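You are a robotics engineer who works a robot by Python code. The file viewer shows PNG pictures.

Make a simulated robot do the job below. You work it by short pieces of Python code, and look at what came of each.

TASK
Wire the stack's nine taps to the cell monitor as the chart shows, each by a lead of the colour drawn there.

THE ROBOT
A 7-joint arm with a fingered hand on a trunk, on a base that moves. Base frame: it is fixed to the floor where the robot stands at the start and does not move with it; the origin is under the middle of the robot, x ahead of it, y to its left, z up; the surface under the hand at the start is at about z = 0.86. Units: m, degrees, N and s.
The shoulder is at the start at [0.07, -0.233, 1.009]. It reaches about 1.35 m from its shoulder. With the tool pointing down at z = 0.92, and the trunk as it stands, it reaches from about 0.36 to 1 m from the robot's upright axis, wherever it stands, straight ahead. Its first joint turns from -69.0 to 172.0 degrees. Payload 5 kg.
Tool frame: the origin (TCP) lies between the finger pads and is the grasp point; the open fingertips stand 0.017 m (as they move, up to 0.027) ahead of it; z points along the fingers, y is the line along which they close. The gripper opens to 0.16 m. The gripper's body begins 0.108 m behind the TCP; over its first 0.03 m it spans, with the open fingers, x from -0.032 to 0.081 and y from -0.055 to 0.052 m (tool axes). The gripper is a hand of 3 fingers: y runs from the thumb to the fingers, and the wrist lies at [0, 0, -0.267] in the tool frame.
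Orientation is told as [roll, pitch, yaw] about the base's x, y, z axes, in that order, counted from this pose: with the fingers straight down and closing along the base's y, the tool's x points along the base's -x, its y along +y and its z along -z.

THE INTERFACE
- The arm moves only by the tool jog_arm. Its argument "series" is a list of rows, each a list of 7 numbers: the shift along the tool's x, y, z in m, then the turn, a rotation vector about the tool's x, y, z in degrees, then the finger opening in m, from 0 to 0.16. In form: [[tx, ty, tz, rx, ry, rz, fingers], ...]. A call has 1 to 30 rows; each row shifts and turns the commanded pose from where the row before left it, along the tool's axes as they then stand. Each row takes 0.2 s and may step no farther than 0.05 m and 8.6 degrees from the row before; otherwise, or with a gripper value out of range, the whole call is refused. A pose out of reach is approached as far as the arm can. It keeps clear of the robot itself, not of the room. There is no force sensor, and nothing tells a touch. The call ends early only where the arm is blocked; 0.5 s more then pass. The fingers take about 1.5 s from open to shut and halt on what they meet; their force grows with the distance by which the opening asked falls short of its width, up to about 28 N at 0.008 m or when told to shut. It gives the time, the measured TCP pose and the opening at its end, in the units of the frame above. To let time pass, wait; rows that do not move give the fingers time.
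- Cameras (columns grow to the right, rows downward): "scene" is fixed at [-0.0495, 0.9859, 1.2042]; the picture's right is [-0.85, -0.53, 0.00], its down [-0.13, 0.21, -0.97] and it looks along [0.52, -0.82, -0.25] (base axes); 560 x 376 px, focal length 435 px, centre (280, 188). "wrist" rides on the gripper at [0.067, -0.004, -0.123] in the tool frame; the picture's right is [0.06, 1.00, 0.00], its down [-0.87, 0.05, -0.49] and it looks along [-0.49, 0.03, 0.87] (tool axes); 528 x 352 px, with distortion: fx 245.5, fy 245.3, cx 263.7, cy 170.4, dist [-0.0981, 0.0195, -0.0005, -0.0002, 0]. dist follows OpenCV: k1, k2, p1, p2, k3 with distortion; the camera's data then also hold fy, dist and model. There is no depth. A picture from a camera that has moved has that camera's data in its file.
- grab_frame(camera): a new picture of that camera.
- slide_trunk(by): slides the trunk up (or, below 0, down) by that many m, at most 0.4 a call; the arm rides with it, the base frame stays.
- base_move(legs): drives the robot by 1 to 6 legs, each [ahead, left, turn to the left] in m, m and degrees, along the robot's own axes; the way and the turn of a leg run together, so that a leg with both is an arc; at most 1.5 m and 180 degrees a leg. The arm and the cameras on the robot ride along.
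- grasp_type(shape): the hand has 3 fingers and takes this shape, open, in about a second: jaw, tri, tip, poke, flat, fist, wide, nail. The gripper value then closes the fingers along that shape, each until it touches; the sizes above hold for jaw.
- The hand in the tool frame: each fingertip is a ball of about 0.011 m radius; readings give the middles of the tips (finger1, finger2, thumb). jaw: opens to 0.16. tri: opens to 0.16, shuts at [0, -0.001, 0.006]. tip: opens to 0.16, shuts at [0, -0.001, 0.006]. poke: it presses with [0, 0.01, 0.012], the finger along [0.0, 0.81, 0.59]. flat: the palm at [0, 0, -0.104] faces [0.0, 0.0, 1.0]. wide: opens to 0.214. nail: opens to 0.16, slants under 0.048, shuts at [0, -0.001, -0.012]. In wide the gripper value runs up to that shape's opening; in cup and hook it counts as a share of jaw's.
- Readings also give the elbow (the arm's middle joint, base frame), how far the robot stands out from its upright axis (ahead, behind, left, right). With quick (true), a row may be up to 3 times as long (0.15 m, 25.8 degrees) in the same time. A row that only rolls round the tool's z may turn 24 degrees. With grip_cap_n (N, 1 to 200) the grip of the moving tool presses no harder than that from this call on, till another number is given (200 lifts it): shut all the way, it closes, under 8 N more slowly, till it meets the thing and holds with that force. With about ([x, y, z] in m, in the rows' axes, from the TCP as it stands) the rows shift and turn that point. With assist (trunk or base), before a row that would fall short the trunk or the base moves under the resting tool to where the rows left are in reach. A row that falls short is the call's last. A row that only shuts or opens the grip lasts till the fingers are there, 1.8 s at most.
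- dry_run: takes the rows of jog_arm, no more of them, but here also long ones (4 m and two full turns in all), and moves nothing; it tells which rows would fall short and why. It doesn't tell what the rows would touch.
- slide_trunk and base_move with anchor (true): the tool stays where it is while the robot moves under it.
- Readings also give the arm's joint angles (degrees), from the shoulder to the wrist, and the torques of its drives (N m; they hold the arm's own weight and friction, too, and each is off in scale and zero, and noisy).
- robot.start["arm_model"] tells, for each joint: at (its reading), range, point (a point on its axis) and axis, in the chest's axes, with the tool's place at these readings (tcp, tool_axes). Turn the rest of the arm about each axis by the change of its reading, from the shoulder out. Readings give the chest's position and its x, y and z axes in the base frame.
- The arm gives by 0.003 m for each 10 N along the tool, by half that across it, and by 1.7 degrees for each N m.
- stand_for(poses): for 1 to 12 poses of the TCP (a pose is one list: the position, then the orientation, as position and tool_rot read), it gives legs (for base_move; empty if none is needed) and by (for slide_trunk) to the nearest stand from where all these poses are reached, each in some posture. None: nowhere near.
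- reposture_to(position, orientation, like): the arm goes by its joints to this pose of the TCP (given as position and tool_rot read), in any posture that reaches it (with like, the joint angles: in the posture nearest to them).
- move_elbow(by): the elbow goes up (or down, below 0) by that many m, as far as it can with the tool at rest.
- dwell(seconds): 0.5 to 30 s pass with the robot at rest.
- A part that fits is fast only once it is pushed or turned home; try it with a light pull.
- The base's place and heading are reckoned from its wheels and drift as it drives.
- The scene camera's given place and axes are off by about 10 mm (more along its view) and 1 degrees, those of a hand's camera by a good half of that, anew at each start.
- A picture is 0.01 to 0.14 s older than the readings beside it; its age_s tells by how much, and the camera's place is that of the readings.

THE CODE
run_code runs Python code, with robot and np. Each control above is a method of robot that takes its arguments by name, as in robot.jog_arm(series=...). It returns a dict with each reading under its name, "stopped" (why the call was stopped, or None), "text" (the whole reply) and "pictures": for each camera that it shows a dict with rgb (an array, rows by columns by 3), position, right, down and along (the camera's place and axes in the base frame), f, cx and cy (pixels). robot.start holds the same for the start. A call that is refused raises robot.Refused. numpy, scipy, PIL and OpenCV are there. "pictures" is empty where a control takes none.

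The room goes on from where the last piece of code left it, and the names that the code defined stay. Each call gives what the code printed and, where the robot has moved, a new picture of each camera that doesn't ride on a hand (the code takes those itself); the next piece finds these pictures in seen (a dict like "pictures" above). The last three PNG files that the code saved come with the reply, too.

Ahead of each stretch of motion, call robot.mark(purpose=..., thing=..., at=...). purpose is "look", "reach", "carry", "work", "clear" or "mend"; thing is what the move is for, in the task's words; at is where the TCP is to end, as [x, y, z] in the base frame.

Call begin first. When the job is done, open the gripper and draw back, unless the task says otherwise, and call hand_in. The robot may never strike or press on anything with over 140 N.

Request:
begin()

```text
The code runs in /workdir/runs/start0.
time: 0.0
position: [0.6517, 0.2385, 1.1992]
tool_rot: [-0.1, 0.1, 0.1]
opening: 0.1602
shape: jaw
fingertips: [[0.0153, 0.0904, 0.006], [-0.0148, 0.0894, 0.0067], [0.0004, -0.0925, 0.0056]]
joint angles: [151.9, -11.8, -119.6, 67.8, -83.7, 71.1, 65.9]
joint torques: [33.34, 33.9, 6.12, -16.27, 0.0, -0.06, -0.05]
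elbow: [0.3447, -0.0846, 1.4802]
trunk travel left (down, up): [-0.399, 0.541]
robot x, y, heading: [-0.0009, 0.0026, 0.3]
stands out: [0.711, 0.28, 0.341, 0.315]
chest position: [0.0043, -0.0005, 1.0083]
chest axes: [[1.0, 0.0, -0.0035], [0.0, 1.0, 0.0003], [0.0035, -0.0003, 1.0]]
at 0 s; pictures: scene
```

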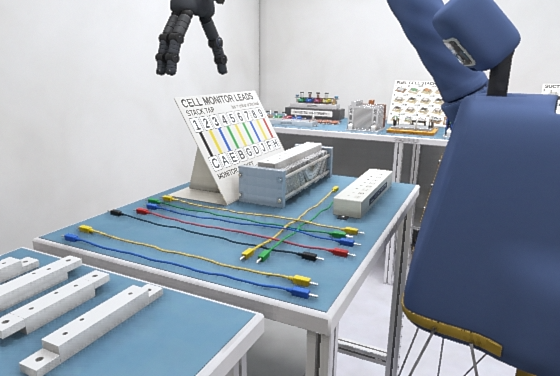

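```python
import numpy as np, cv2, json
from PIL import Image
print({k:(v if k!='pictures' else None) for k,v in robot.start.items()})
s=robot.grab_frame(camera='scene'); w=robot.grab_frame(camera='wrist')
print(s.keys()); 
for r,n in ((s,'scene'),(w,'wrist')):
    p=r['pictures'][n]
    print({k:v for k,v in p.items() if k!='rgb'})
    im=Image.fromarray(p['rgb']); im.resize((im.width*3,im.height*3),Image.LANCZOS).save(n+'0.png')
```

```text
{'stopped': None, 'text': 'time: 0.0\nposition: [0.6517, 0.2385, 1.1992]\ntool_rot: [-0.1, 0.1, 0.1]\nopening: 0.1602\nshape: jaw\nfingertips: [[0.0153, 0.0904, 0.006], [-0.0148, 0.0894, 0.0067], [0.0004, -0.0925, 0.0056]]\njoint angles: [151.9, -11.8, -119.6, 67.8, -83.7, 71.1, 65.9]\njoint torques: [33.34, 33.9, 6.12, -16.27, 0.0, -0.06, -0.05]\nelbow: [0.3447, -0.0846, 1.4802]\ntrunk travel left (down, up): [-0.399, 0.541]\nrobot x, y, heading: [-0.0009, 0.0026, 0.3]\nstands out: [0.711, 0.28, 0.341, 0.315]\nchest position: [0.0043, -0.0005, 1.0083]\nchest axes: [[1.0, 0.0, -0.0035], [0.0, 1.0, 0.0003], [0.0035, -0.0003, 1.0]]', 'time': 0.0, 'position': [0.6517, 0.2385, 1.1992], 'tool_rot': [-0.1, 0.1, 0.1], 'opening': 0.1602, 'shape': 'jaw', 'fingertips': [[0.0153, 0.0904, 0.006], [-0.0148, 0.0894, 0.0067], [0.0004, -0.0925, 0.0056]], 'joint angles': [151.9, -11.8, -119.6, 67.8, -83.7, 71.1, 65.9], 'joint torques': [33.34, 33.9, 6.12, -16.27, 0.0, -0.06, -0.05], 'elbow': [0.3447, -0.0846, 1.4802], 'trunk travel left (down, up)': [-0.399, 0.541], 'robot x, y, heading': [-0.0009, 0.0026, 0.3], 'stands out': [0.711, 0.28, 0.341, 0.315], 'chest position': [0.0043, -0.0005, 1.0083], 'chest axes': [[1.0, 0.0, -0.0035], [0.0, 1.0, 0.0003], [0.0035, -0.0003, 1.0]], 'pictures': None, 'arm_model': {'at': [151.9, -11.82, -119.6, 67.82, -83.72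, 71.06, 65.92], 'range': [[-66.0, 170.0], [-23.0, 147.0], [-147.0, 147.0], [2.0, 144.0], [-84.0, 84.0], [-115.0, 115.0], [-172.0, 172.0]], 'point': [[0.0664, -0.1449, 0.0008], [0.0664, -0.2329, 0.0008], [0.1436, -0.1983, 0.1466], [0.337, -0.0856, 0.472], [0.56, 0.2765, 0.4935], [0.6415, 0.2402, 0.4634], [0.6419, 0.2401, 0.4084]], 'axis': [[0.0, -1.0, 0.0003], [0.8838, -0.0002, -0.4679], [0.458, 0.2051, 0.865], [-0.8158, 0.4835, 0.3173], [0.2908, -0.1313, 0.9477], [0.4078, 0.9131, 0.0014], [0.0059, -0.0011, -1.0]], 'slides': [False, False, False, False, False, False, False], 'tcp': [0.6431, 0.2399, 0.1967], 'tool_axes': [[-1.0, -0.0002, -0.0059], [-0.0002, 1.0, -0.0011], [0.0059, -0.0011, -1.0]]}}
dict_keys(['stopped', 'text', 'taken', 'pictures'])
{'position': array([-0.0495,  0.9859,  1.2042]), 'right': array([-0.8458, -0.5335,  0.    ]), 'down': array([-0.1328,  0.2105, -0.9685]), 'along': array([ 0.5167, -0.8192, -0.2488]), 'f': 434.7, 'cx': 280.0, 'cy': 188.0, 'age_s': 0.033}
{'position': array([0.5849, 0.2362, 1.3227]), 'right': array([-0.0623,  0.998 , -0.0021]), 'down': array([0.8695, 0.0553, 0.4909]), 'along': array([ 0.4901,  0.0288, -0.8712]), 'f': 245.5, 'cx': 263.7, 'cy': 170.4, 'fy': 245.3, 'dist': array([-0.0981,  0.0195, -0.0005, -0.0002,  0.    ]), 'model': 'radial', 'age_s': 0.034}
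at 0 s; pictures: scene0.png, wrist0.png
```

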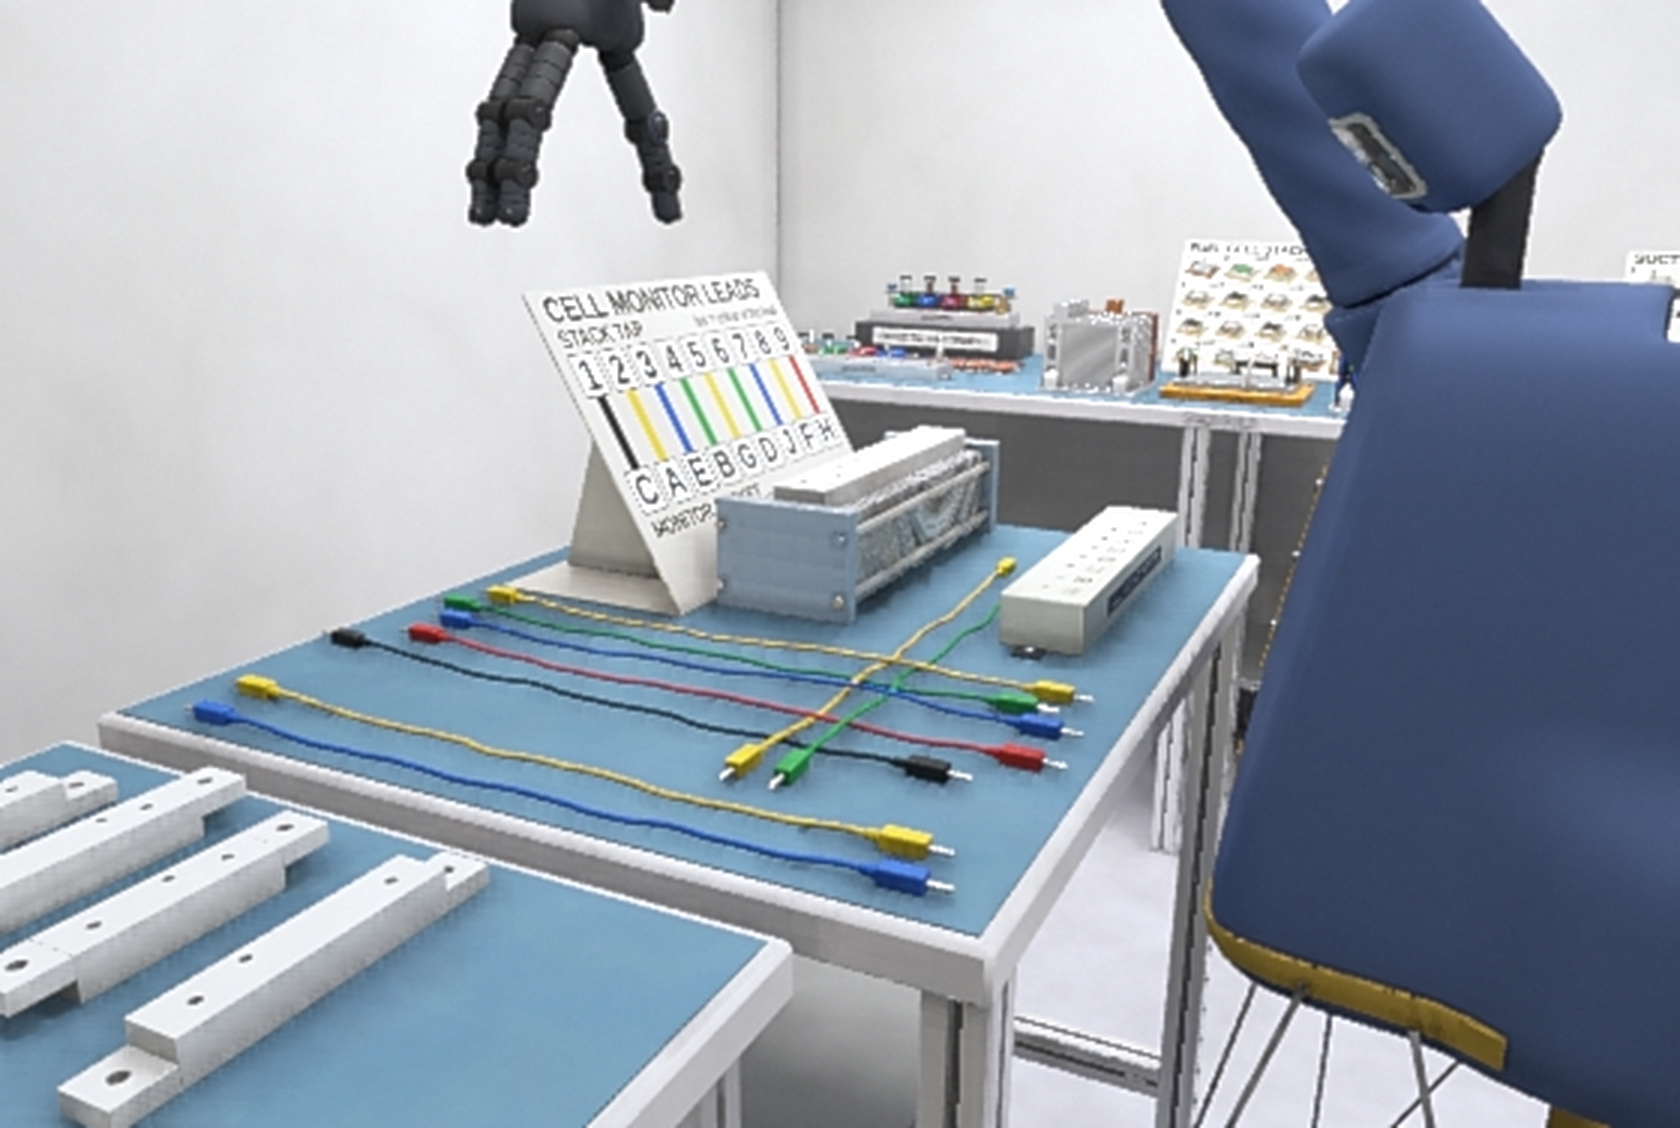

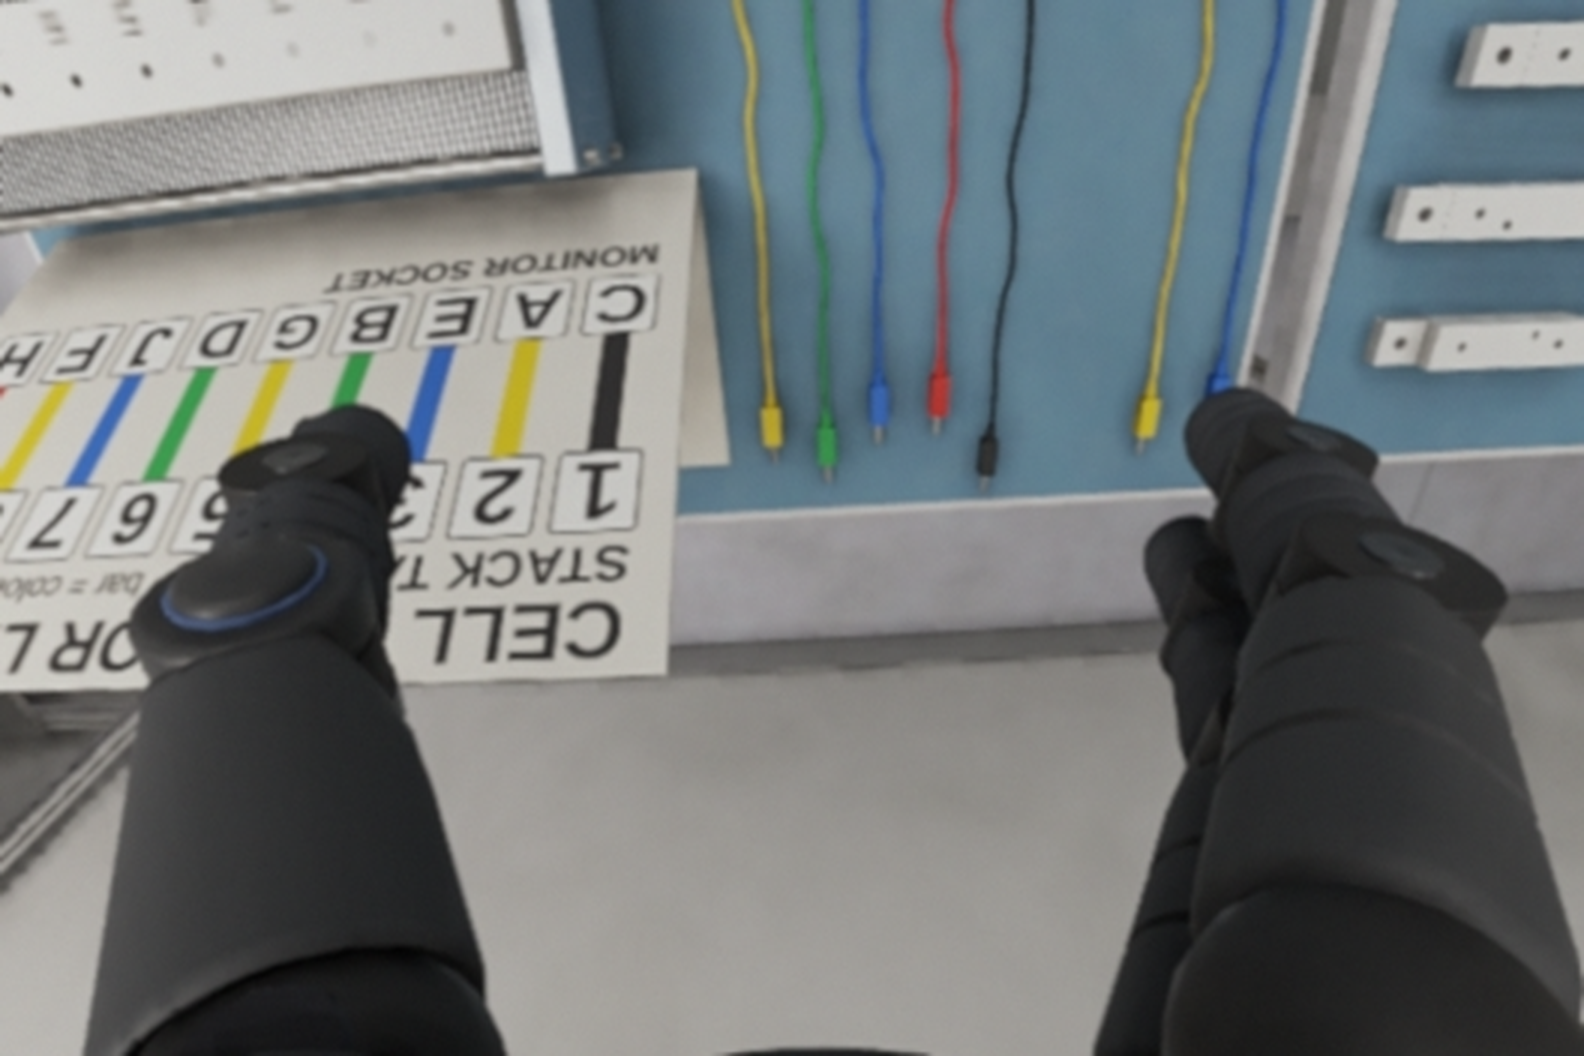

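```python
from scipy.spatial.transform import Rotation as Rot
np.set_printoptions(precision=4,suppress=True,linewidth=150)
S0=s['pictures']['scene']; W0=w['pictures']['wrist']
def Kd(p):
    return np.array([[p['f'],0,p['cx']],[0,p.get('fy',p['f']),p['cy']],[0,0,1.]]), np.array(p.get('dist',np.zeros(5)),float)
def Rc(p): return np.array([p['right'],p['down'],p['along']]).T
def ray(p,uv):
    K,d=Kd(p); n=cv2.undistortPointsIter(np.array(uv,float).reshape(-1,1,2),K,d,None,None,(3,50,1e-9)).reshape(-1,2)
    v=np.c_[n,np.ones(len(n))]@Rc(p).T
    return v/np.linalg.norm(v,axis=1,keepdims=True)
def onz(p,uv,z):
    v=ray(p,uv); o=np.array(p['position']); return (o+v*((z-o[2])/v[:,2:3])).squeeze()
def proj(p,X):
    K,d=Kd(p); X=(np.array(X,float).reshape(-1,3)-p['position'])@Rc(p)
    return cv2.projectPoints(X,np.zeros(3),np.zeros(3),K,d)[0].squeeze()
def tri(obs):
    A=np.zeros((3,3));b=np.zeros(3)
    for p,uv in obs:
        v=ray(p,uv)[0];M=np.eye(3)-np.outer(v,v);A+=M;b+=M@p['position']
    X=np.linalg.solve(A,b); return X,[proj(p,X)-uv for p,uv in obs]
def crop(p,box,k,name,grid=10):
    from PIL import ImageDraw
    rgb=p['rgb'] if isinstance(p,dict) else p
    im=Image.fromarray(rgb).crop(box); im=im.resize((im.width*k,im.height*k),Image.BICUBIC)
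    d=ImageDraw.Draw(im)
    if grid:
        for x in range((box[0]//grid+1)*grid,box[2],grid):
            X=(x-box[0]+.5)*k; d.line([X,0,X,8],fill=(255,0,0)); d.text((X+2,8),str(x),fill=(255,0,0))
        for y in range((box[1]//grid+1)*grid,box[3],grid):
            Y=(y-box[1]+.5)*k; d.line([0,Y,8,Y],fill=(255,0,0)); d.text((10,Y-5),str(y),fill=(255,0,0))
    if name: im.save(name)
    return im
f3=lambda u,v:((u+.5)/3-.5,(v+.5)/3-.5)
far_s={'Y1':(503,595),'G1':(460,604),'B1':(456,620),'R':(425,633),'K':(347,637),'Y2':(256,686),'B2':(213,713)}
far_w={'Y1':(771,427),'G1':(827,445),'B1':(879,405),'R':(939,398),'K':(987,456),'Y2':(1147,416),'B2':(1217,392)}
for k in far_s:
    print(k,tri([(S0,f3(*far_s[k])),(W0,f3(*far_w[k]))]),onz(S0,f3(*far_s[k]),.866),onz(W0,f3(*far_w[k]),.866))
near_s={'Y1':(1053,692),'G1':(1014,702),'B1':(1040,726),'R':(1020,757),'K':(927,769),'Y2':(904,841),'B2':(900,877),'Y3l':(742,760),'G2l':(792,767),'Y3r':(1006,567)}
for k in near_s: print(k,onz(S0,f3(*near_s[k]),.866))
for n,u in dict(t1=(985,940),t2=(1255,555),t3=(100,715),st1=(850,622),st2=(718,605),st3=(995,530),m1=(1085,655),m2=(1002,643),ch=(680,614)).items(): print(n,onz(S0,f3(*u),.86))
crop(S0,(230,130,410,230),8,'a.png'); crop(S0,(220,215,380,310),9,'b.png'); crop(W0,(0,0,220,90),7,'c.png')
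```

```text
Y1 (array([0.7631, 0.2343, 0.9028]), [array([0.5884, 0.0927]), array([0.4968, 0.6598])]) [0.8648 0.1424 0.866 ] [0.7774 0.2331 0.866 ]
G1 (array([0.7743, 0.2705, 0.9016]), [array([0.9742, 0.2387]), array([0.7798, 1.0603])]) [0.8757 0.1859 0.866 ] [0.7881 0.2716 0.866 ]
B1 (array([0.7463, 0.3001, 0.8998]), [array([0.9842, 0.2367]), array([0.771 , 1.0575])]) [0.8388 0.2236 0.866 ] [0.7571 0.3034 0.866 ]
R (array([0.7398, 0.3366, 0.8994]), [array([1.1842, 0.3334]), array([0.899 , 1.2394])]) [0.8314 0.2649 0.866 ] [0.7495 0.3424 0.866 ]
K (array([0.7789, 0.3758, 0.8987]), [array([2.2243, 0.8639]), array([1.636 , 2.2238])]) [0.8789 0.3084 0.866 ] [0.7891 0.3821 0.866 ]
Y2 (array([0.7459, 0.476 , 0.895 ]), [array([2.677 , 1.2027]), array([1.8812, 2.4156])]) [0.8331 0.4263 0.866 ] [0.7519 0.4867 0.866 ]
B2 (array([0.7274, 0.5197, 0.8925]), [array([3.0936, 1.4431]), array([2.1308, 2.6285])]) [0.8075 0.4783 0.866 ] [0.7311 0.5307 0.866 ]
Y1 [0.3115 0.1132 0.866 ]
G1 [0.3273 0.1486 0.866 ]
B1 [0.2913 0.1829 0.866 ]
R [0.2798 0.2415 0.866 ]
K [0.3224 0.2919 0.866 ]
Y2 [0.2842 0.3893 0.866 ]
B2 [0.2649 0.4278 0.866 ]
Y3l [0.4326 0.3439 0.866 ]
G2l [0.3982 0.3359 0.866 ]
Y3r [ 0.5038 -0.2118  0.866 ]
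t1 [0.2019 0.4522 0.86  ]
t2 [ 0.3059 -0.4261  0.86  ]
t3 [0.8889 0.5159 0.86  ]
st1 [0.5476 0.0239 0.86  ]
st2 [0.6826 0.0436 0.86  ]
st3 [ 0.5999 -0.3857  0.86  ]
m1 [ 0.3314 -0.0004  0.86  ]
m2 [0.4042 0.0068 0.86  ]
ch [0.6941 0.0862 0.86  ]
at 0 s; pictures: a.png, b.png, c.png
```

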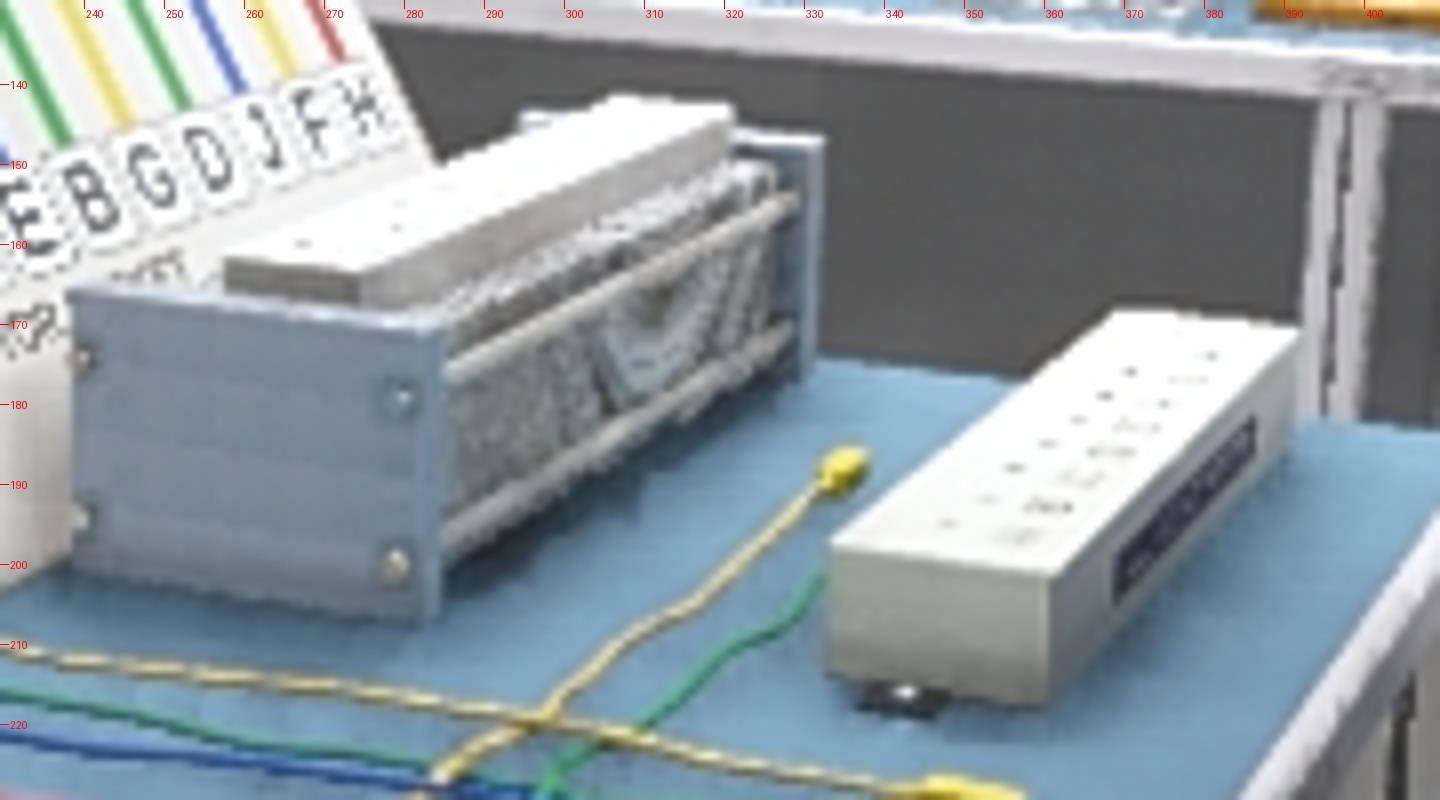

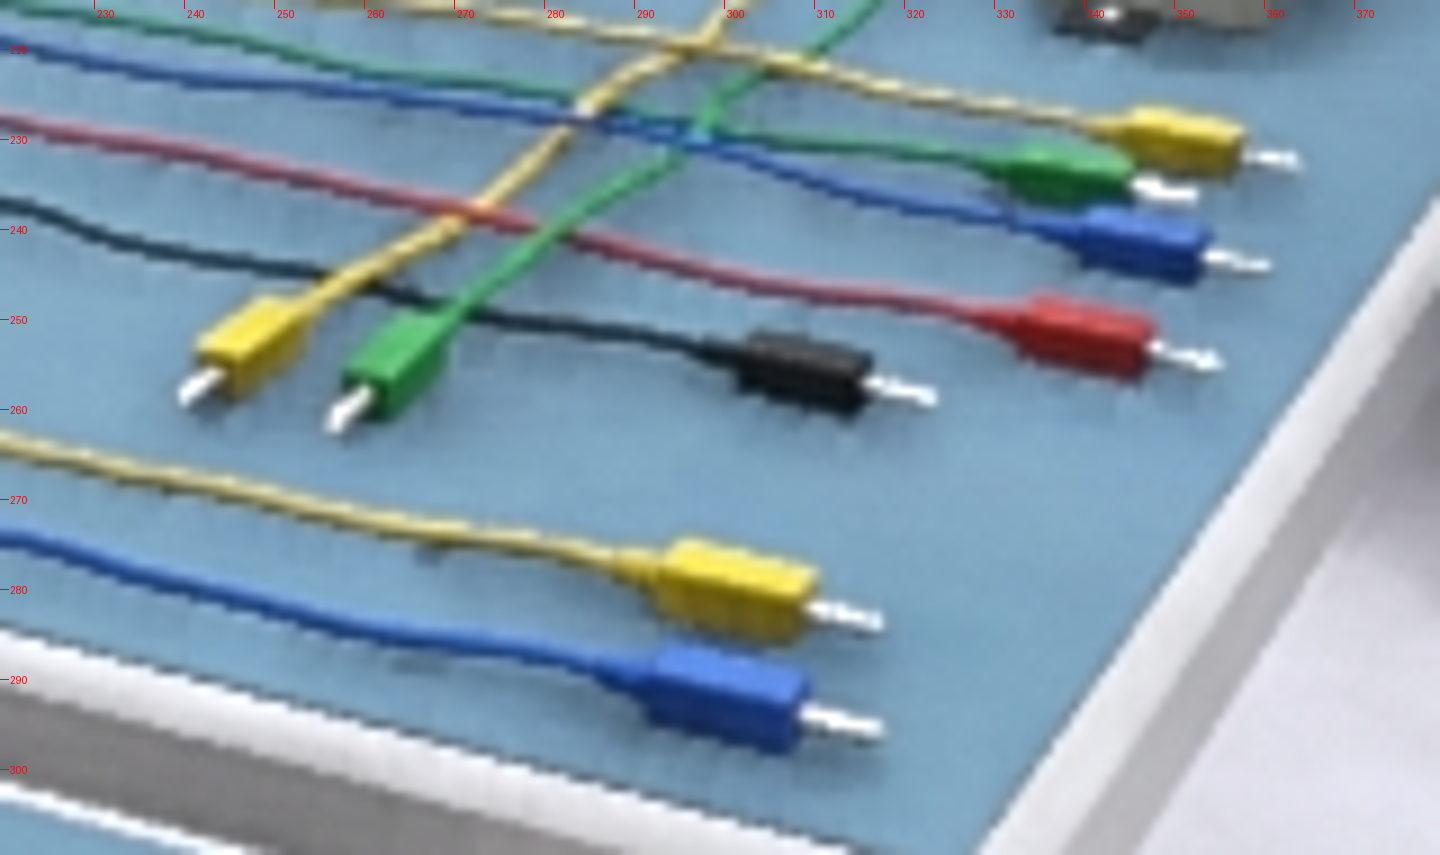

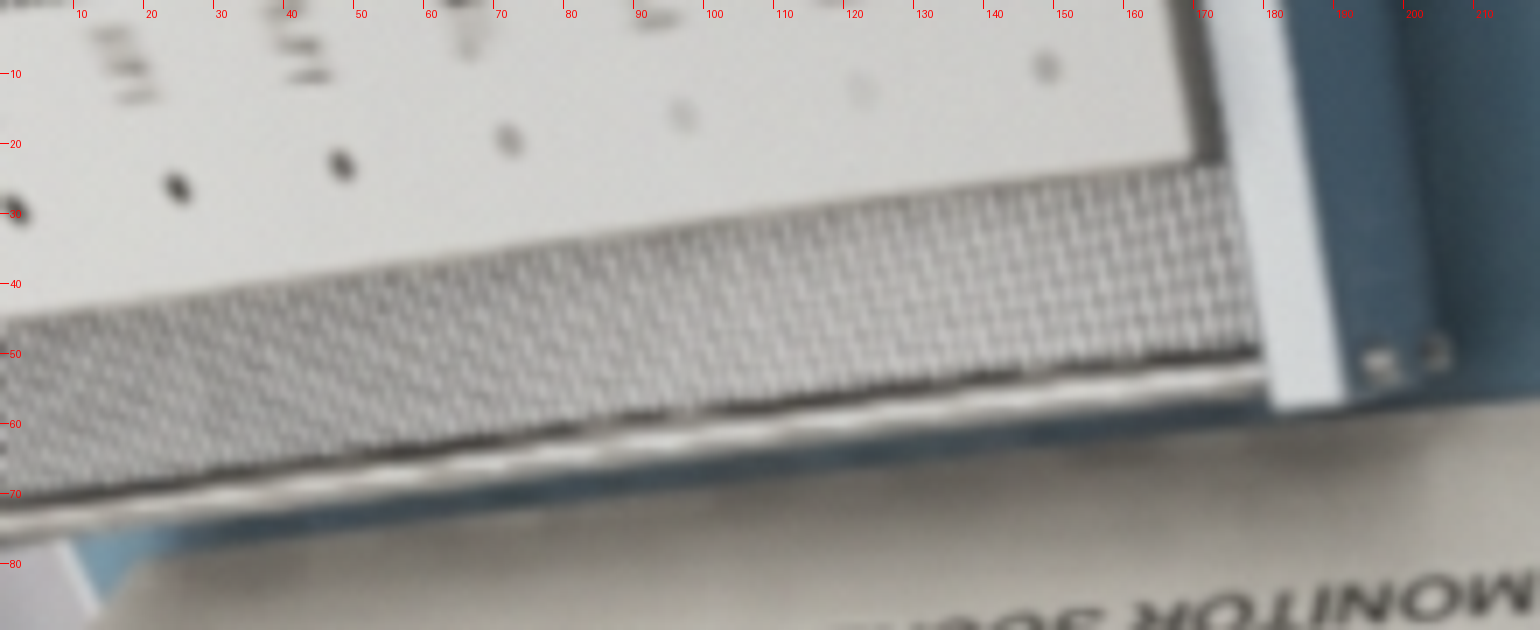

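```python
from scipy.optimize import least_squares
AM=robot.start['arm_model']; q0=np.radians(AM['at']); QR=np.radians(AM['range']); PT=np.array(AM['point']); AX=np.array(AM['axis']); AX/=np.linalg.norm(AX,axis=1,keepdims=True)
TC=np.array(AM['tcp']); TA=np.array(AM['tool_axes']).T
R0=np.diag([-1.,1,-1])
def rpy2R(r): return Rot.from_euler('xyz',r,degrees=True).as_matrix()@R0
def R2rpy(R): return Rot.from_matrix(R@R0.T).as_euler('xyz',degrees=True)
def rv(v): return cv2.Rodrigues(np.array(v,float))[0]
def fk(q,full=False):
    R=np.eye(3);t=np.zeros(3);P=[];A=[]
    for i in range(7):
        P.append(R@PT[i]+t);A.append(R@AX[i])
        Ri=rv(AX[i]*(q[i]-q0[i])); t=t+R@(PT[i]-Ri@PT[i]); R=R@Ri
    if full: return R@TC+t,R@TA,np.array(P),np.array(A)
    return R@TC+t,R@TA
print(fk(np.zeros(7),True))
def ik(p,R,q,iters=60,k0=0.15):
    q=q.copy(); mid=QR.mean(1); hw=(QR[:,1]-QR[:,0])/2
    for it in range(iters):
        t,Rr,P,A=fk(q,True)
        e=np.r_[p-t,0.3*cv2.Rodrigues(R@Rr.T)[0].ravel()]
        J=np.r_[np.cross(A,t-P).T,0.3*A.T]
        Ji=J.T@np.linalg.inv(J@J.T+1e-4*np.eye(6))
        g=-k0*((q-mid)/hw)**5*(it<iters-8)
        dq=Ji@e+(np.eye(7)-Ji@J)@g
        dq*=min(1,0.3/np.abs(dq).max())
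        q=np.clip(q+dq,QR[:,0],QR[:,1])
    return q,np.linalg.norm(e)
def toolR(p,u,a):
    p=np.array(p,float);u=np.array(u,float);a=np.radians(a)
    z=np.cos(a)*p-np.sin(a)*u; x=np.sin(a)*p+np.cos(a)*u
    return np.array([x,np.cross(z,x),z]).T
UP=np.array([0,0,1.])
for n,u,z in (('chart bl',(697,168),.86),('chart base',(730,465),.86),('edge',(700,513),.86),('edge2',(1200,487),.86),('edge3',(1322,0),.86),('h1',(448,28),.96),('h2',(369,38),.96),('h7',(6,90),.96),('pl',(578,173),.95)): print(n,onz(W0,f3(*u),z))
print(tri([(S0,f3(525,293)),(W0,f3(667,675))]))
```

```text
(array([ 0.0712, -0.2332, -1.3459]), array([[ 0.0002,  1.    ,  0.0035],
       [ 1.    , -0.0001, -0.0002],
       [-0.0002,  0.0036, -1.    ]]), array([[ 0.0664, -0.1449,  0.0008],
       [ 0.0664, -0.2329,  0.0008],
       [ 0.067 , -0.2329, -0.1677],
       [ 0.1061, -0.233 , -0.5607],
       [ 0.0699, -0.2331, -0.985 ],
       [ 0.0703, -0.2332, -1.0792],
       [ 0.0704, -0.2332, -1.1342]]), array([[ 0.    , -1.    ,  0.0003],
       [-1.    , -0.0001, -0.0035],
       [ 0.0035, -0.0003, -1.    ],
       [-0.0001, -1.    ,  0.0003],
       [-1.    ,  0.0001, -0.0036],
       [-0.0001, -1.    ,  0.0002],
       [ 0.0035, -0.0002, -1.    ]]))
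chart bl [0.6194 0.182  0.86  ]
chart base [0.8102 0.206  0.86  ]
edge [0.8501 0.1851 0.86  ]
edge2 [0.8054 0.5466 0.86  ]
edge3 [0.5021 0.5238 0.86  ]
h1 [0.5587 0.0849 0.96  ]
h2 [0.5631 0.0488 0.96  ]
h7 [ 0.5858 -0.1335  0.96  ]
pl [0.6175 0.1362 0.95  ]
(array([0.7415, 0.2086, 1.1537]), [array([0.8523, 0.3892]), array([1.3706, 2.0156])])
at 0 s; pictures: none, as the robot has not moved
```

```python
import time
from scipy.spatial.transform import Slerp
def path(p1,R1,p2,R2,ds=0.06,da=15):
    n=int(max(1,np.ceil(np.linalg.norm(p2-p1)/ds),np.ceil(np.degrees(Rot.from_matrix(R1.T@R2).magnitude())/da)))
    sl=Slerp([0,1],Rot.from_matrix([R1,R2]))
    return [(p1+(p2-p1)*i/n,sl(i/n).as_matrix()) for i in range(1,n+1)]
rowd=np.array([0.122,-0.9925,0])
def poses(a):
    P={}
    P['farK']=(np.array([0.78,0.38,0.87]),toolR([1,0,0],UP,a))
    P['farY']=(np.array([0.78,0.233,0.87]),toolR([1,0,0],UP,a))
    P['farB']=(np.array([0.73,0.53,0.87]),toolR([1,0,0],UP,a))
    P['nearY']=(np.array([0.30,0.2,0.87]),toolR([-1,0,0],UP,a))
    P['nearB']=(np.array([0.25,0.47,0.87]),toolR([-1,0,0],UP,a))
    P['left']=(np.array([0.41,0.40,0.87]),toolR([0,1,0],UP,a))
    P['right']=(np.array([0.46,-0.09,0.87]),toolR([0,-1,0],UP,a))
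    P['t1']=(np.array([0.56,0.085,0.98]),toolR(-UP,rowd,a))
    P['t9']=(np.array([0.595,-0.2,0.98]),toolR(-UP,rowd,a))
    P['mA']=(np.array([0.36,0.06,0.92]),toolR(-UP,rowd,a))
    P['mJ']=(np.array([0.39,-0.2,0.92]),toolR(-UP,rowd,a))
    return P
def evalstand(bx,by,bz,hd,a,verbose=False):
    C=np.array([bx+0.0043,by,1.0083+bz]); Rb=rv([0,0,np.radians(hd)])
    P=poses(a); q=q0.copy(); p,R=fk(q); p=Rb@p+C; R=Rb@R
    out={}
    def go(q,p,R,k):
        worst=0
        for pp,RR in path(p,R,*P[k],ds=.15,da=25):
            q,e=ik(Rb.T@(pp-C),Rb.T@RR,q,14); worst=max(worst,e)
        m=np.degrees(np.minimum(q-QR[:,0],QR[:,1]-q)).min()
        out[k]=(worst,m,np.degrees(q).round(),Rb@fk(q,True)[2][3]+C); return q
    q=go(q,p,R,'t1'); qt=q
    for k in P:
        if k!='t1': go(qt,*P['t1'],k)
    if verbose:
        for k,v in out.items(): print(k,round(v[0],4),round(v[1]),v[2],v[3].round(2))
    return min(v[1] for v in out.values())-1000*max(v[0] for v in out.values())
t=time.time();res=[]
for bx in (0,-.15,-.3):
  for by in (0,.2,.4):
    for bz in (0,.25,.5):
        res.append((round(evalstand(bx,by,bz,0,40),1),bx,by,bz))
print(time.time()-t); print(sorted(res,reverse=True))
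b=sorted(res,reverse=True)[0]; evalstand(*b[1:],0,40,True)
```

```text
code3:26: RuntimeWarning: divide by zero encountered in scalar divide
  dq*=min(1,0.3/np.abs(dq).max())
9.624883890151978
[(np.float64(0.5), -0.15, 0.2, 0), (np.float64(-28.8), -0.3, 0.2, 0), (np.float64(-32.2), -0.3, 0.2, 0.25), (np.float64(-69.8), -0.15, 0.2, 0.25), (np.float64(-95.6), 0, 0.2, 0.25), (np.float64(-97.4), -0.3, 0.4, 0.25), (np.float64(-100.0), 0, 0.2, 0), (np.float64(-112.3), -0.3, 0.2, 0.5), (np.float64(-153.1), -0.15, 0.4, 0.25), (np.float64(-159.0), -0.15, 0.2, 0.5), (np.float64(-162.1), 0, 0.4, 0.25), (np.float64(-169.2), 0, 0, 0.5), (np.float64(-185.7), 0, 0, 0), (np.float64(-199.5), 0, 0.2, 0.5), (np.float64(-200.2), -0.3, 0.4, 0.5), (np.float64(-204.2), -0.15, 0, 0), (np.float64(-205.0), -0.15, 0, 0.25), (np.float64(-209.6), 0, 0, 0.25), (np.float64(-228.4), -0.15, 0.4, 0.5), (np.float64(-253.6), 0, 0.4, 0.5), (np.float64(-266.9), -0.15, 0, 0.5), (np.float64(-279.7), -0.3, 0.4, 0), (np.float64(-302.7), -0.15, 0.4, 0), (np.float64(-328.7), 0, 0.4, 0), (np.float64(-373.0), -0.3, 0, 0.5), (np.float64(-377.2), -0.3, 0, 0), (np.float64(-412.7), -0.3, 0, 0.25)]
t1 0.0 30 [ 122.   51. -105.  107.  -54.   45.  -20.] [ 0.25 -0.44  1.21]
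farK 0.0 20 [ 120.   -0. -117.   92.  -64.  -20.  -88.] [0.41 0.   1.28]
farY 0.0 22 [ 120.   15. -117.  103.  -62.  -26.  -94.] [ 0.41 -0.15  1.27]
farB 0.0 8 [ 122.  -15. -116.   82.  -67.  -15.  -81.] [0.38 0.15 1.28]
nearY 0.0 16 [ 118.   22. -110.  114.  -68.   70.   94.] [ 0.4  -0.21  1.25]
nearB 0.0 21 [108.  -1. -95.  99. -63.  65. 114.] [0.46 0.01 1.18]
left 0.0 4 [ 104.   32.  -95.  128.  -35.    3. -168.] [ 0.4  -0.3   1.13]
right 0.0 2 [ 141.    4. -144.  123.  -82.   27.   -8.] [ 0.3  -0.05  1.43]
t9 0.0 6 [ 131.   58. -122.   87.  -78.   58.  -63.] [ 0.18 -0.49  1.21]
mA 0.0 9 [117.  67. -94. 135. -55.  36.  -9.] [ 0.15 -0.54  1.12]
mJ 0.0 1 [ 126.   82. -104.  116.  -83.   49.  -52.] [ 0.02 -0.58  1.07]
at 0 s; pictures: none, as the robot has not moved
```

```python
import warnings; warnings.filterwarnings('ignore')
t=time.time();res=[]
for bx in (-.1,-.15,-.2):
  for by in (.1,.16,.22):
    for bz in (-.1,0,.1):
      for hd in (-12,0,12):
        res.append((float(round(evalstand(bx,by,bz,hd,40),1)),bx,by,bz,hd))
print(time.time()-t); print(sorted(res,reverse=True)[:15])
b=sorted(res,reverse=True)[0]; evalstand(*b[1:],40,True)
P=poses(40)
print(robot.stand_for(poses=[list(map(float,np.r_[p,R2rpy(R)])) for p,R in P.values()])['text'])
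```

```text
27.787744998931885
[(2.4, -0.1, 0.16, 0, 0), (2.4, -0.15, 0.16, 0, 0), (1.5, -0.15, 0.1, 0, 12), (1.5, -0.2, 0.16, 0, 0), (0.7, -0.15, 0.1, 0.1, 12), (0.5, -0.1, 0.16, 0.1, 0), (0.4, -0.2, 0.16, -0.1, 0), (0.2, -0.15, 0.16, -0.1, 0), (0.2, -0.2, 0.22, 0, 0), (-1.3, -0.1, 0.22, -0.1, -12), (-2.5, -0.15, 0.16, 0.1, 12), (-3.2, -0.2, 0.1, 0.1, 12), (-8.2, -0.2, 0.1, 0, 12), (-8.6, -0.15, 0.16, 0.1, 0), (-11.1, -0.1, 0.22, 0.1, 0)]
t1 0.0 29 [ 121.   51. -101.  115.  -51.   41.  -12.] [ 0.3  -0.49  1.2 ]
farK 0.0 18 [ 123.   -5. -117.   95.  -66.  -19.  -80.] [0.45 0.01 1.3 ]
farY 0.0 19 [ 123.   11. -117.  107.  -65.  -25.  -85.] [ 0.45 -0.14  1.3 ]
farB 0.0 3 [ 124.  -20. -115.   83.  -69.  -12.  -76.] [0.41 0.15 1.29]
nearY 0.0 21 [ 112.   21. -102.  119.  -63.   66.  107.] [ 0.47 -0.24  1.21]
nearB 0.0 19 [105.  -4. -91. 100. -61.  61. 121.] [0.51 0.01 1.15]
left 0.0 10 [ 103.   27.  -92.  131.  -37.   -3. -162.] [ 0.47 -0.3   1.13]
right 0.0 3 [ 142.    1. -139.  128.  -81.   31.   -1.] [ 0.34 -0.06  1.44]
t9 0.0 7 [ 129.   63. -113.   98.  -77.   54.  -53.] [ 0.2  -0.56  1.18]
mA 0.0 2 [116.  66. -91. 142. -51.  33.   0.] [ 0.21 -0.57  1.13]
mJ 0.0 4 [122.  85. -97. 126. -80.  49. -42.] [ 0.05 -0.63  1.05]
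legs: [[-0.075, 0.075, 0.0]]
by: -0.1
at 0 s; pictures: scene
```

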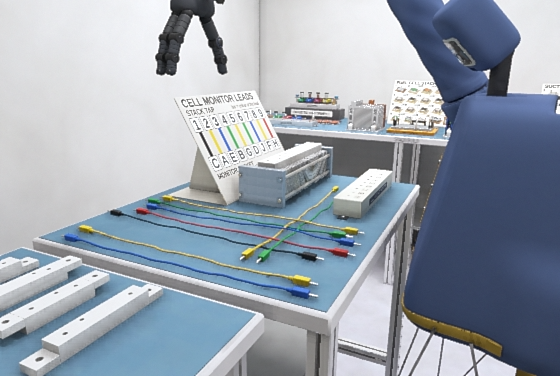

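```python
import pickle
ST={'r':robot.start}; LOG=[]; PICS=[]
def cur():
    r=ST['r']; return np.array(r['position']),rpy2R(r['tool_rot'])
def upd(r,show=True):
    ST['r']=r; LOG.append({k:v for k,v in r.items() if k not in('pictures','text')})
    if show: print('t',r['time'],'stop',r['stopped'],'p',r['position'],'rot',r['tool_rot'],'op',r['opening'],'q',r['joint angles'])
    return r
def snap(name=None,k=3):
    p=robot.grab_frame(camera='wrist')['pictures']['wrist']; p['tcp']=cur(); p['op']=ST['r']['opening']; p['tips']=ST['r']['fingertips']; p['id']=len(PICS); PICS.append(p)
    if name: crop(p,(0,0,528,352),k,name,grid=20)
    return p
W0['tcp']=cur(); W0['id']=0; PICS.append(W0)
robot.mark(purpose='reach',thing='the leads',at=[0.50,0.40,1.20])
r=upd(robot.base_move(legs=[[-0.15,0.16,0]])); print(r['text'])
r=upd(robot.grasp_type(shape='nail')); print(r['text'])
W1=snap('a.png')
```

```text
t 1.8 stop None p [0.5041, 0.3967, 1.199] rot [0.1, 0.1, -0.1] op 0.1603 q [151.8, -11.9, -119.9, 67.7, -83.7, 71.2, 65.7]
time: 1.8
position: [0.5041, 0.3967, 1.199]
tool_rot: [0.1, 0.1, -0.1]
opening: 0.1603
shape: jaw
fingertips: [[0.0153, 0.0906, 0.0063], [-0.0145, 0.09, 0.006], [0.0004, -0.0925, 0.0056]]
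joint angles: [151.8, -11.9, -119.9, 67.7, -83.7, 71.2, 65.7]
joint torques: [35.12, 31.49, 7.41, -15.64, -0.08, -0.09, 0.04]
elbow: [0.1893, 0.0749, 1.4774]
trunk travel left (down, up): [-0.399, 0.541]
robot x, y, heading: [-0.1488, 0.165, -0.1]
stands out: [0.714, 0.28, 0.34, 0.316]
chest position: [-0.1463, 0.1605, 1.0073]
chest axes: [[1.0, -0.0039, -0.0042], [0.0039, 1.0, 0.0013], [0.0042, -0.0013, 1.0]]
t 2.7 stop None p [0.5027, 0.3972, 1.2004] rot [0.1, 0.0, -0.1] op 0.1603 q [151.9, -11.8, -119.7, 67.8, -83.8, 71.2, 65.8]
time: 2.7
position: [0.5027, 0.3972, 1.2004]
tool_rot: [0.1, 0.0, -0.1]
opening: 0.1603
shape: nail
fingertips: [[0.0153, 0.0906, 0.0063], [-0.0145, 0.09, 0.006], [0.0004, -0.0925, 0.0056]]
joint angles: [151.9, -11.8, -119.7, 67.8, -83.8, 71.2, 65.8]
joint torques: [33.57, 33.49, 5.77, -16.09, -0.02, -0.13, -0.05]
elbow: [0.1914, 0.0721, 1.4792]
trunk travel left (down, up): [-0.399, 0.541]
robot x, y, heading: [-0.1484, 0.1646, -0.1]
stands out: [0.711, 0.28, 0.341, 0.315]
chest position: [-0.147, 0.1605, 1.0099]
chest axes: [[1.0, -0.004, -0.0035], [0.004, 1.0, 0.0003], [0.0035, -0.0003, 1.0]]
at 3 s; pictures: scene, a.png
```

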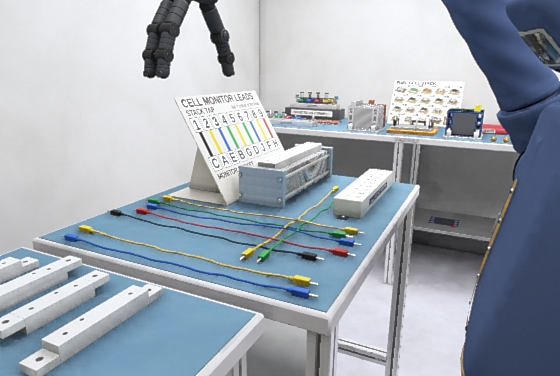

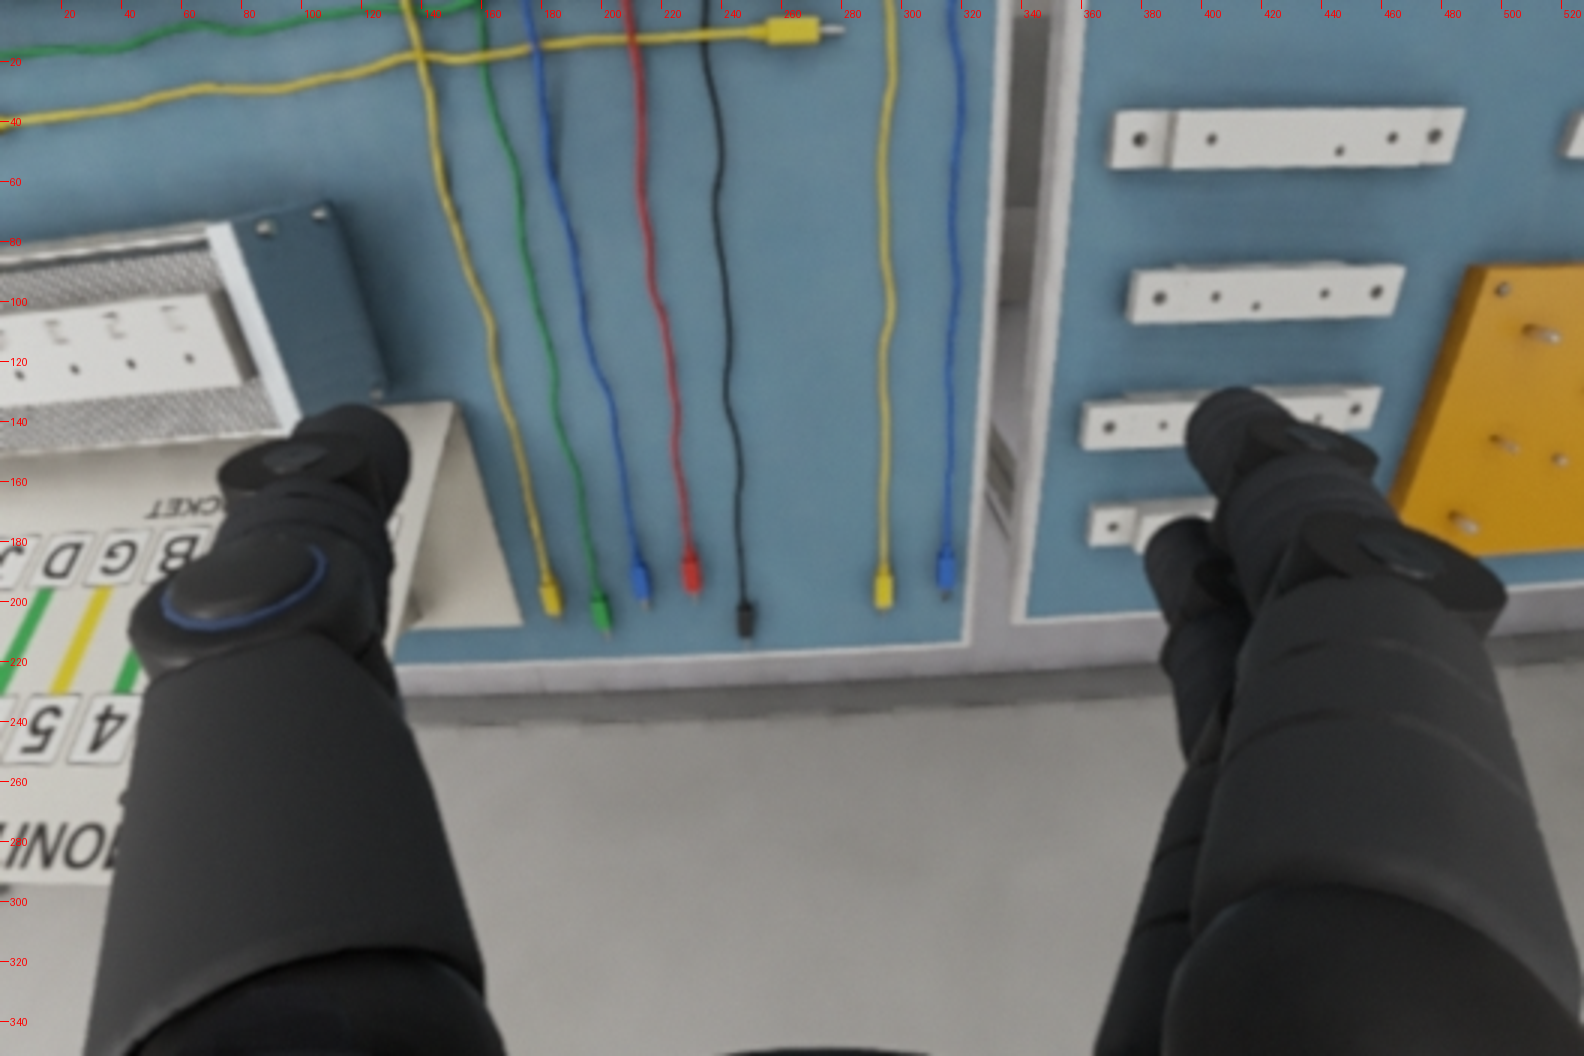

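```python
def rows_to(wps,start=None,op0=None,ds=0.045,da=8.0):
    """wps: list of (p,R,op[,ds]) in base frame -> jog rows"""
    p,R=start if start else cur(); op=ST.get('op',0.16) if op0 is None else op0; rows=[]
    for wp in wps:
        p2,R2,op2=wp[:3]; d=wp[3] if len(wp)>3 else ds
        pts=path(p,R,np.array(p2,float),R2,d,da); n=len(pts)
        for i,(pp,RR) in enumerate(pts):
            rows.append([*map(float,R.T@(pp-p)),*map(float,Rot.from_matrix(R.T@RR).as_rotvec(degrees=True)),float(op2)]); p,R=pp,RR
        op=op2
    return rows
def run(rows,show=True,**kw):
    for i in range(0,len(rows),30):
        r=upd(robot.jog_arm(series=rows[i:i+30],**kw),show); ST['op']=rows[i:i+30][-1][6]
        if r['stopped']: print('STOPPED',r['text']); break
    return r
def dry(rows):
    print(len(rows),robot.dry_run(series=rows)['text'])
def mark(purpose,thing,at): robot.mark(purpose=purpose,thing=thing,at=[float(round(x,4)) for x in at])
Rl=toolR([-1,0,0],UP,60)
rows=rows_to([([0.47,0.18,1.13],toolR([-1,0,0],UP,68),0.16)])
dry(rows+rows_to([([0.52,-0.04,1.08],Rl,0.16)],start=(np.array([0.47,0.18,1.13]),toolR([-1,0,0],UP,68))))
```

```text
12 would fall short: row 9, 10, 11, 12 (row 9: joint 3, 5 at its end (1 is at the shoulder); short by 0.039 m and 2.0 degrees; the last pose is in reach with the trunk moved by 0.15 m; with assist the robot looks for a place from which the rows are in reach)
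fingertips at the last pose, as now bent (base frame): [[0.501, 0.05, 1.083], [0.527, 0.05, 1.068], [0.514, -0.132, 1.077]]
at 3 s; pictures: scene
```

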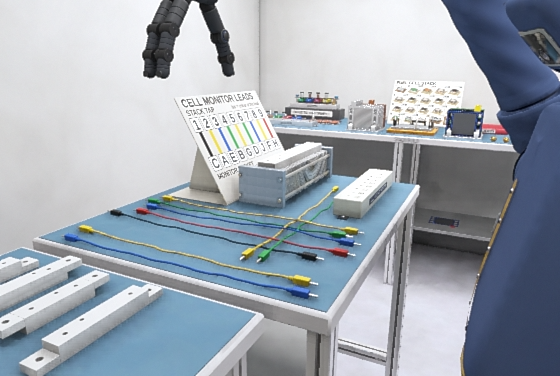

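```python
Rl=toolR(-UP,rowd,30)
pA=np.array([0.47,0.13,1.12]); RA=Slerp([0,1],Rot.from_matrix([cur()[1],Rl]))(0.62).as_matrix()
pB=np.array([0.465,-0.06,1.09])
dry(rows_to([(pA,RA,0.16),(pB,Rl,0.16)]))
```

```text
13 every row is in reach
fingertips at the last pose, as now bent (base frame): [[0.374, -0.08, 1.079], [0.371, -0.054, 1.094], [0.553, -0.046, 1.087]]
at 3 s; pictures: scene
```

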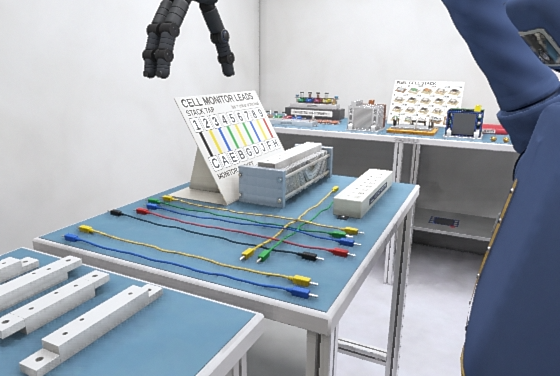

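```python
mark('look','the taps and the monitor sockets',pB)
run(rows_to([(pA,RA,0.16)])); print(pA,R2rpy(RA)); W2=snap('a.png')
run(rows_to([(pB,Rl,0.16)])); print(pB,R2rpy(Rl)); W3=snap('b.png')
print(ST['r']['text'])
```

```text
t 5.5 stop None p [0.4688, 0.1287, 1.1217] rot [6.8, -19.0, 58.0] op 0.1603 q [148.2, 34.3, -111.3, 111.8, -57.9, 47.4, 32.2]
[0.47 0.13 1.12] [  6.7841 -18.9562  58.0766]
t 7.0 stop None p [0.4636, -0.0569, 1.0888] rot [-0.1, -29.9, 97.0] op 0.1603 q [148.4, 52.8, -119.1, 111.6, -64.8, 55.7, -25.0]
[ 0.465 -0.06   1.09 ] [ -0.     -30.      97.0078]
time: 7.0
position: [0.4636, -0.0569, 1.0888]
tool_rot: [-0.1, -29.9, 97.0]
opening: 0.1603
shape: nail
fingertips: [[0.0153, 0.0906, 0.0063], [-0.0145, 0.09, 0.006], [0.0004, -0.0925, 0.0056]]
joint angles: [148.4, 52.8, -119.1, 111.6, -64.8, 55.7, -25.0]
joint torques: [29.15, -30.19, 20.25, -10.76, 1.8, 0.41, 0.06]
elbow: [0.1252, -0.5031, 1.3099]
joints allow a turn about the tool's z of: [200.0, -150.0]
trunk travel left (down, up): [-0.399, 0.541]
robot x, y, heading: [-0.1484, 0.1646, -0.1]
stands out: [0.721, 0.28, 0.28, 0.763]
chest position: [-0.1475, 0.1569, 1.0089]
chest axes: [[1.0, -0.0041, -0.0031], [0.0041, 1.0, 0.0042], [0.0031, -0.0042, 1.0]]
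at 7 s; pictures: scene, a.png, b.png
```

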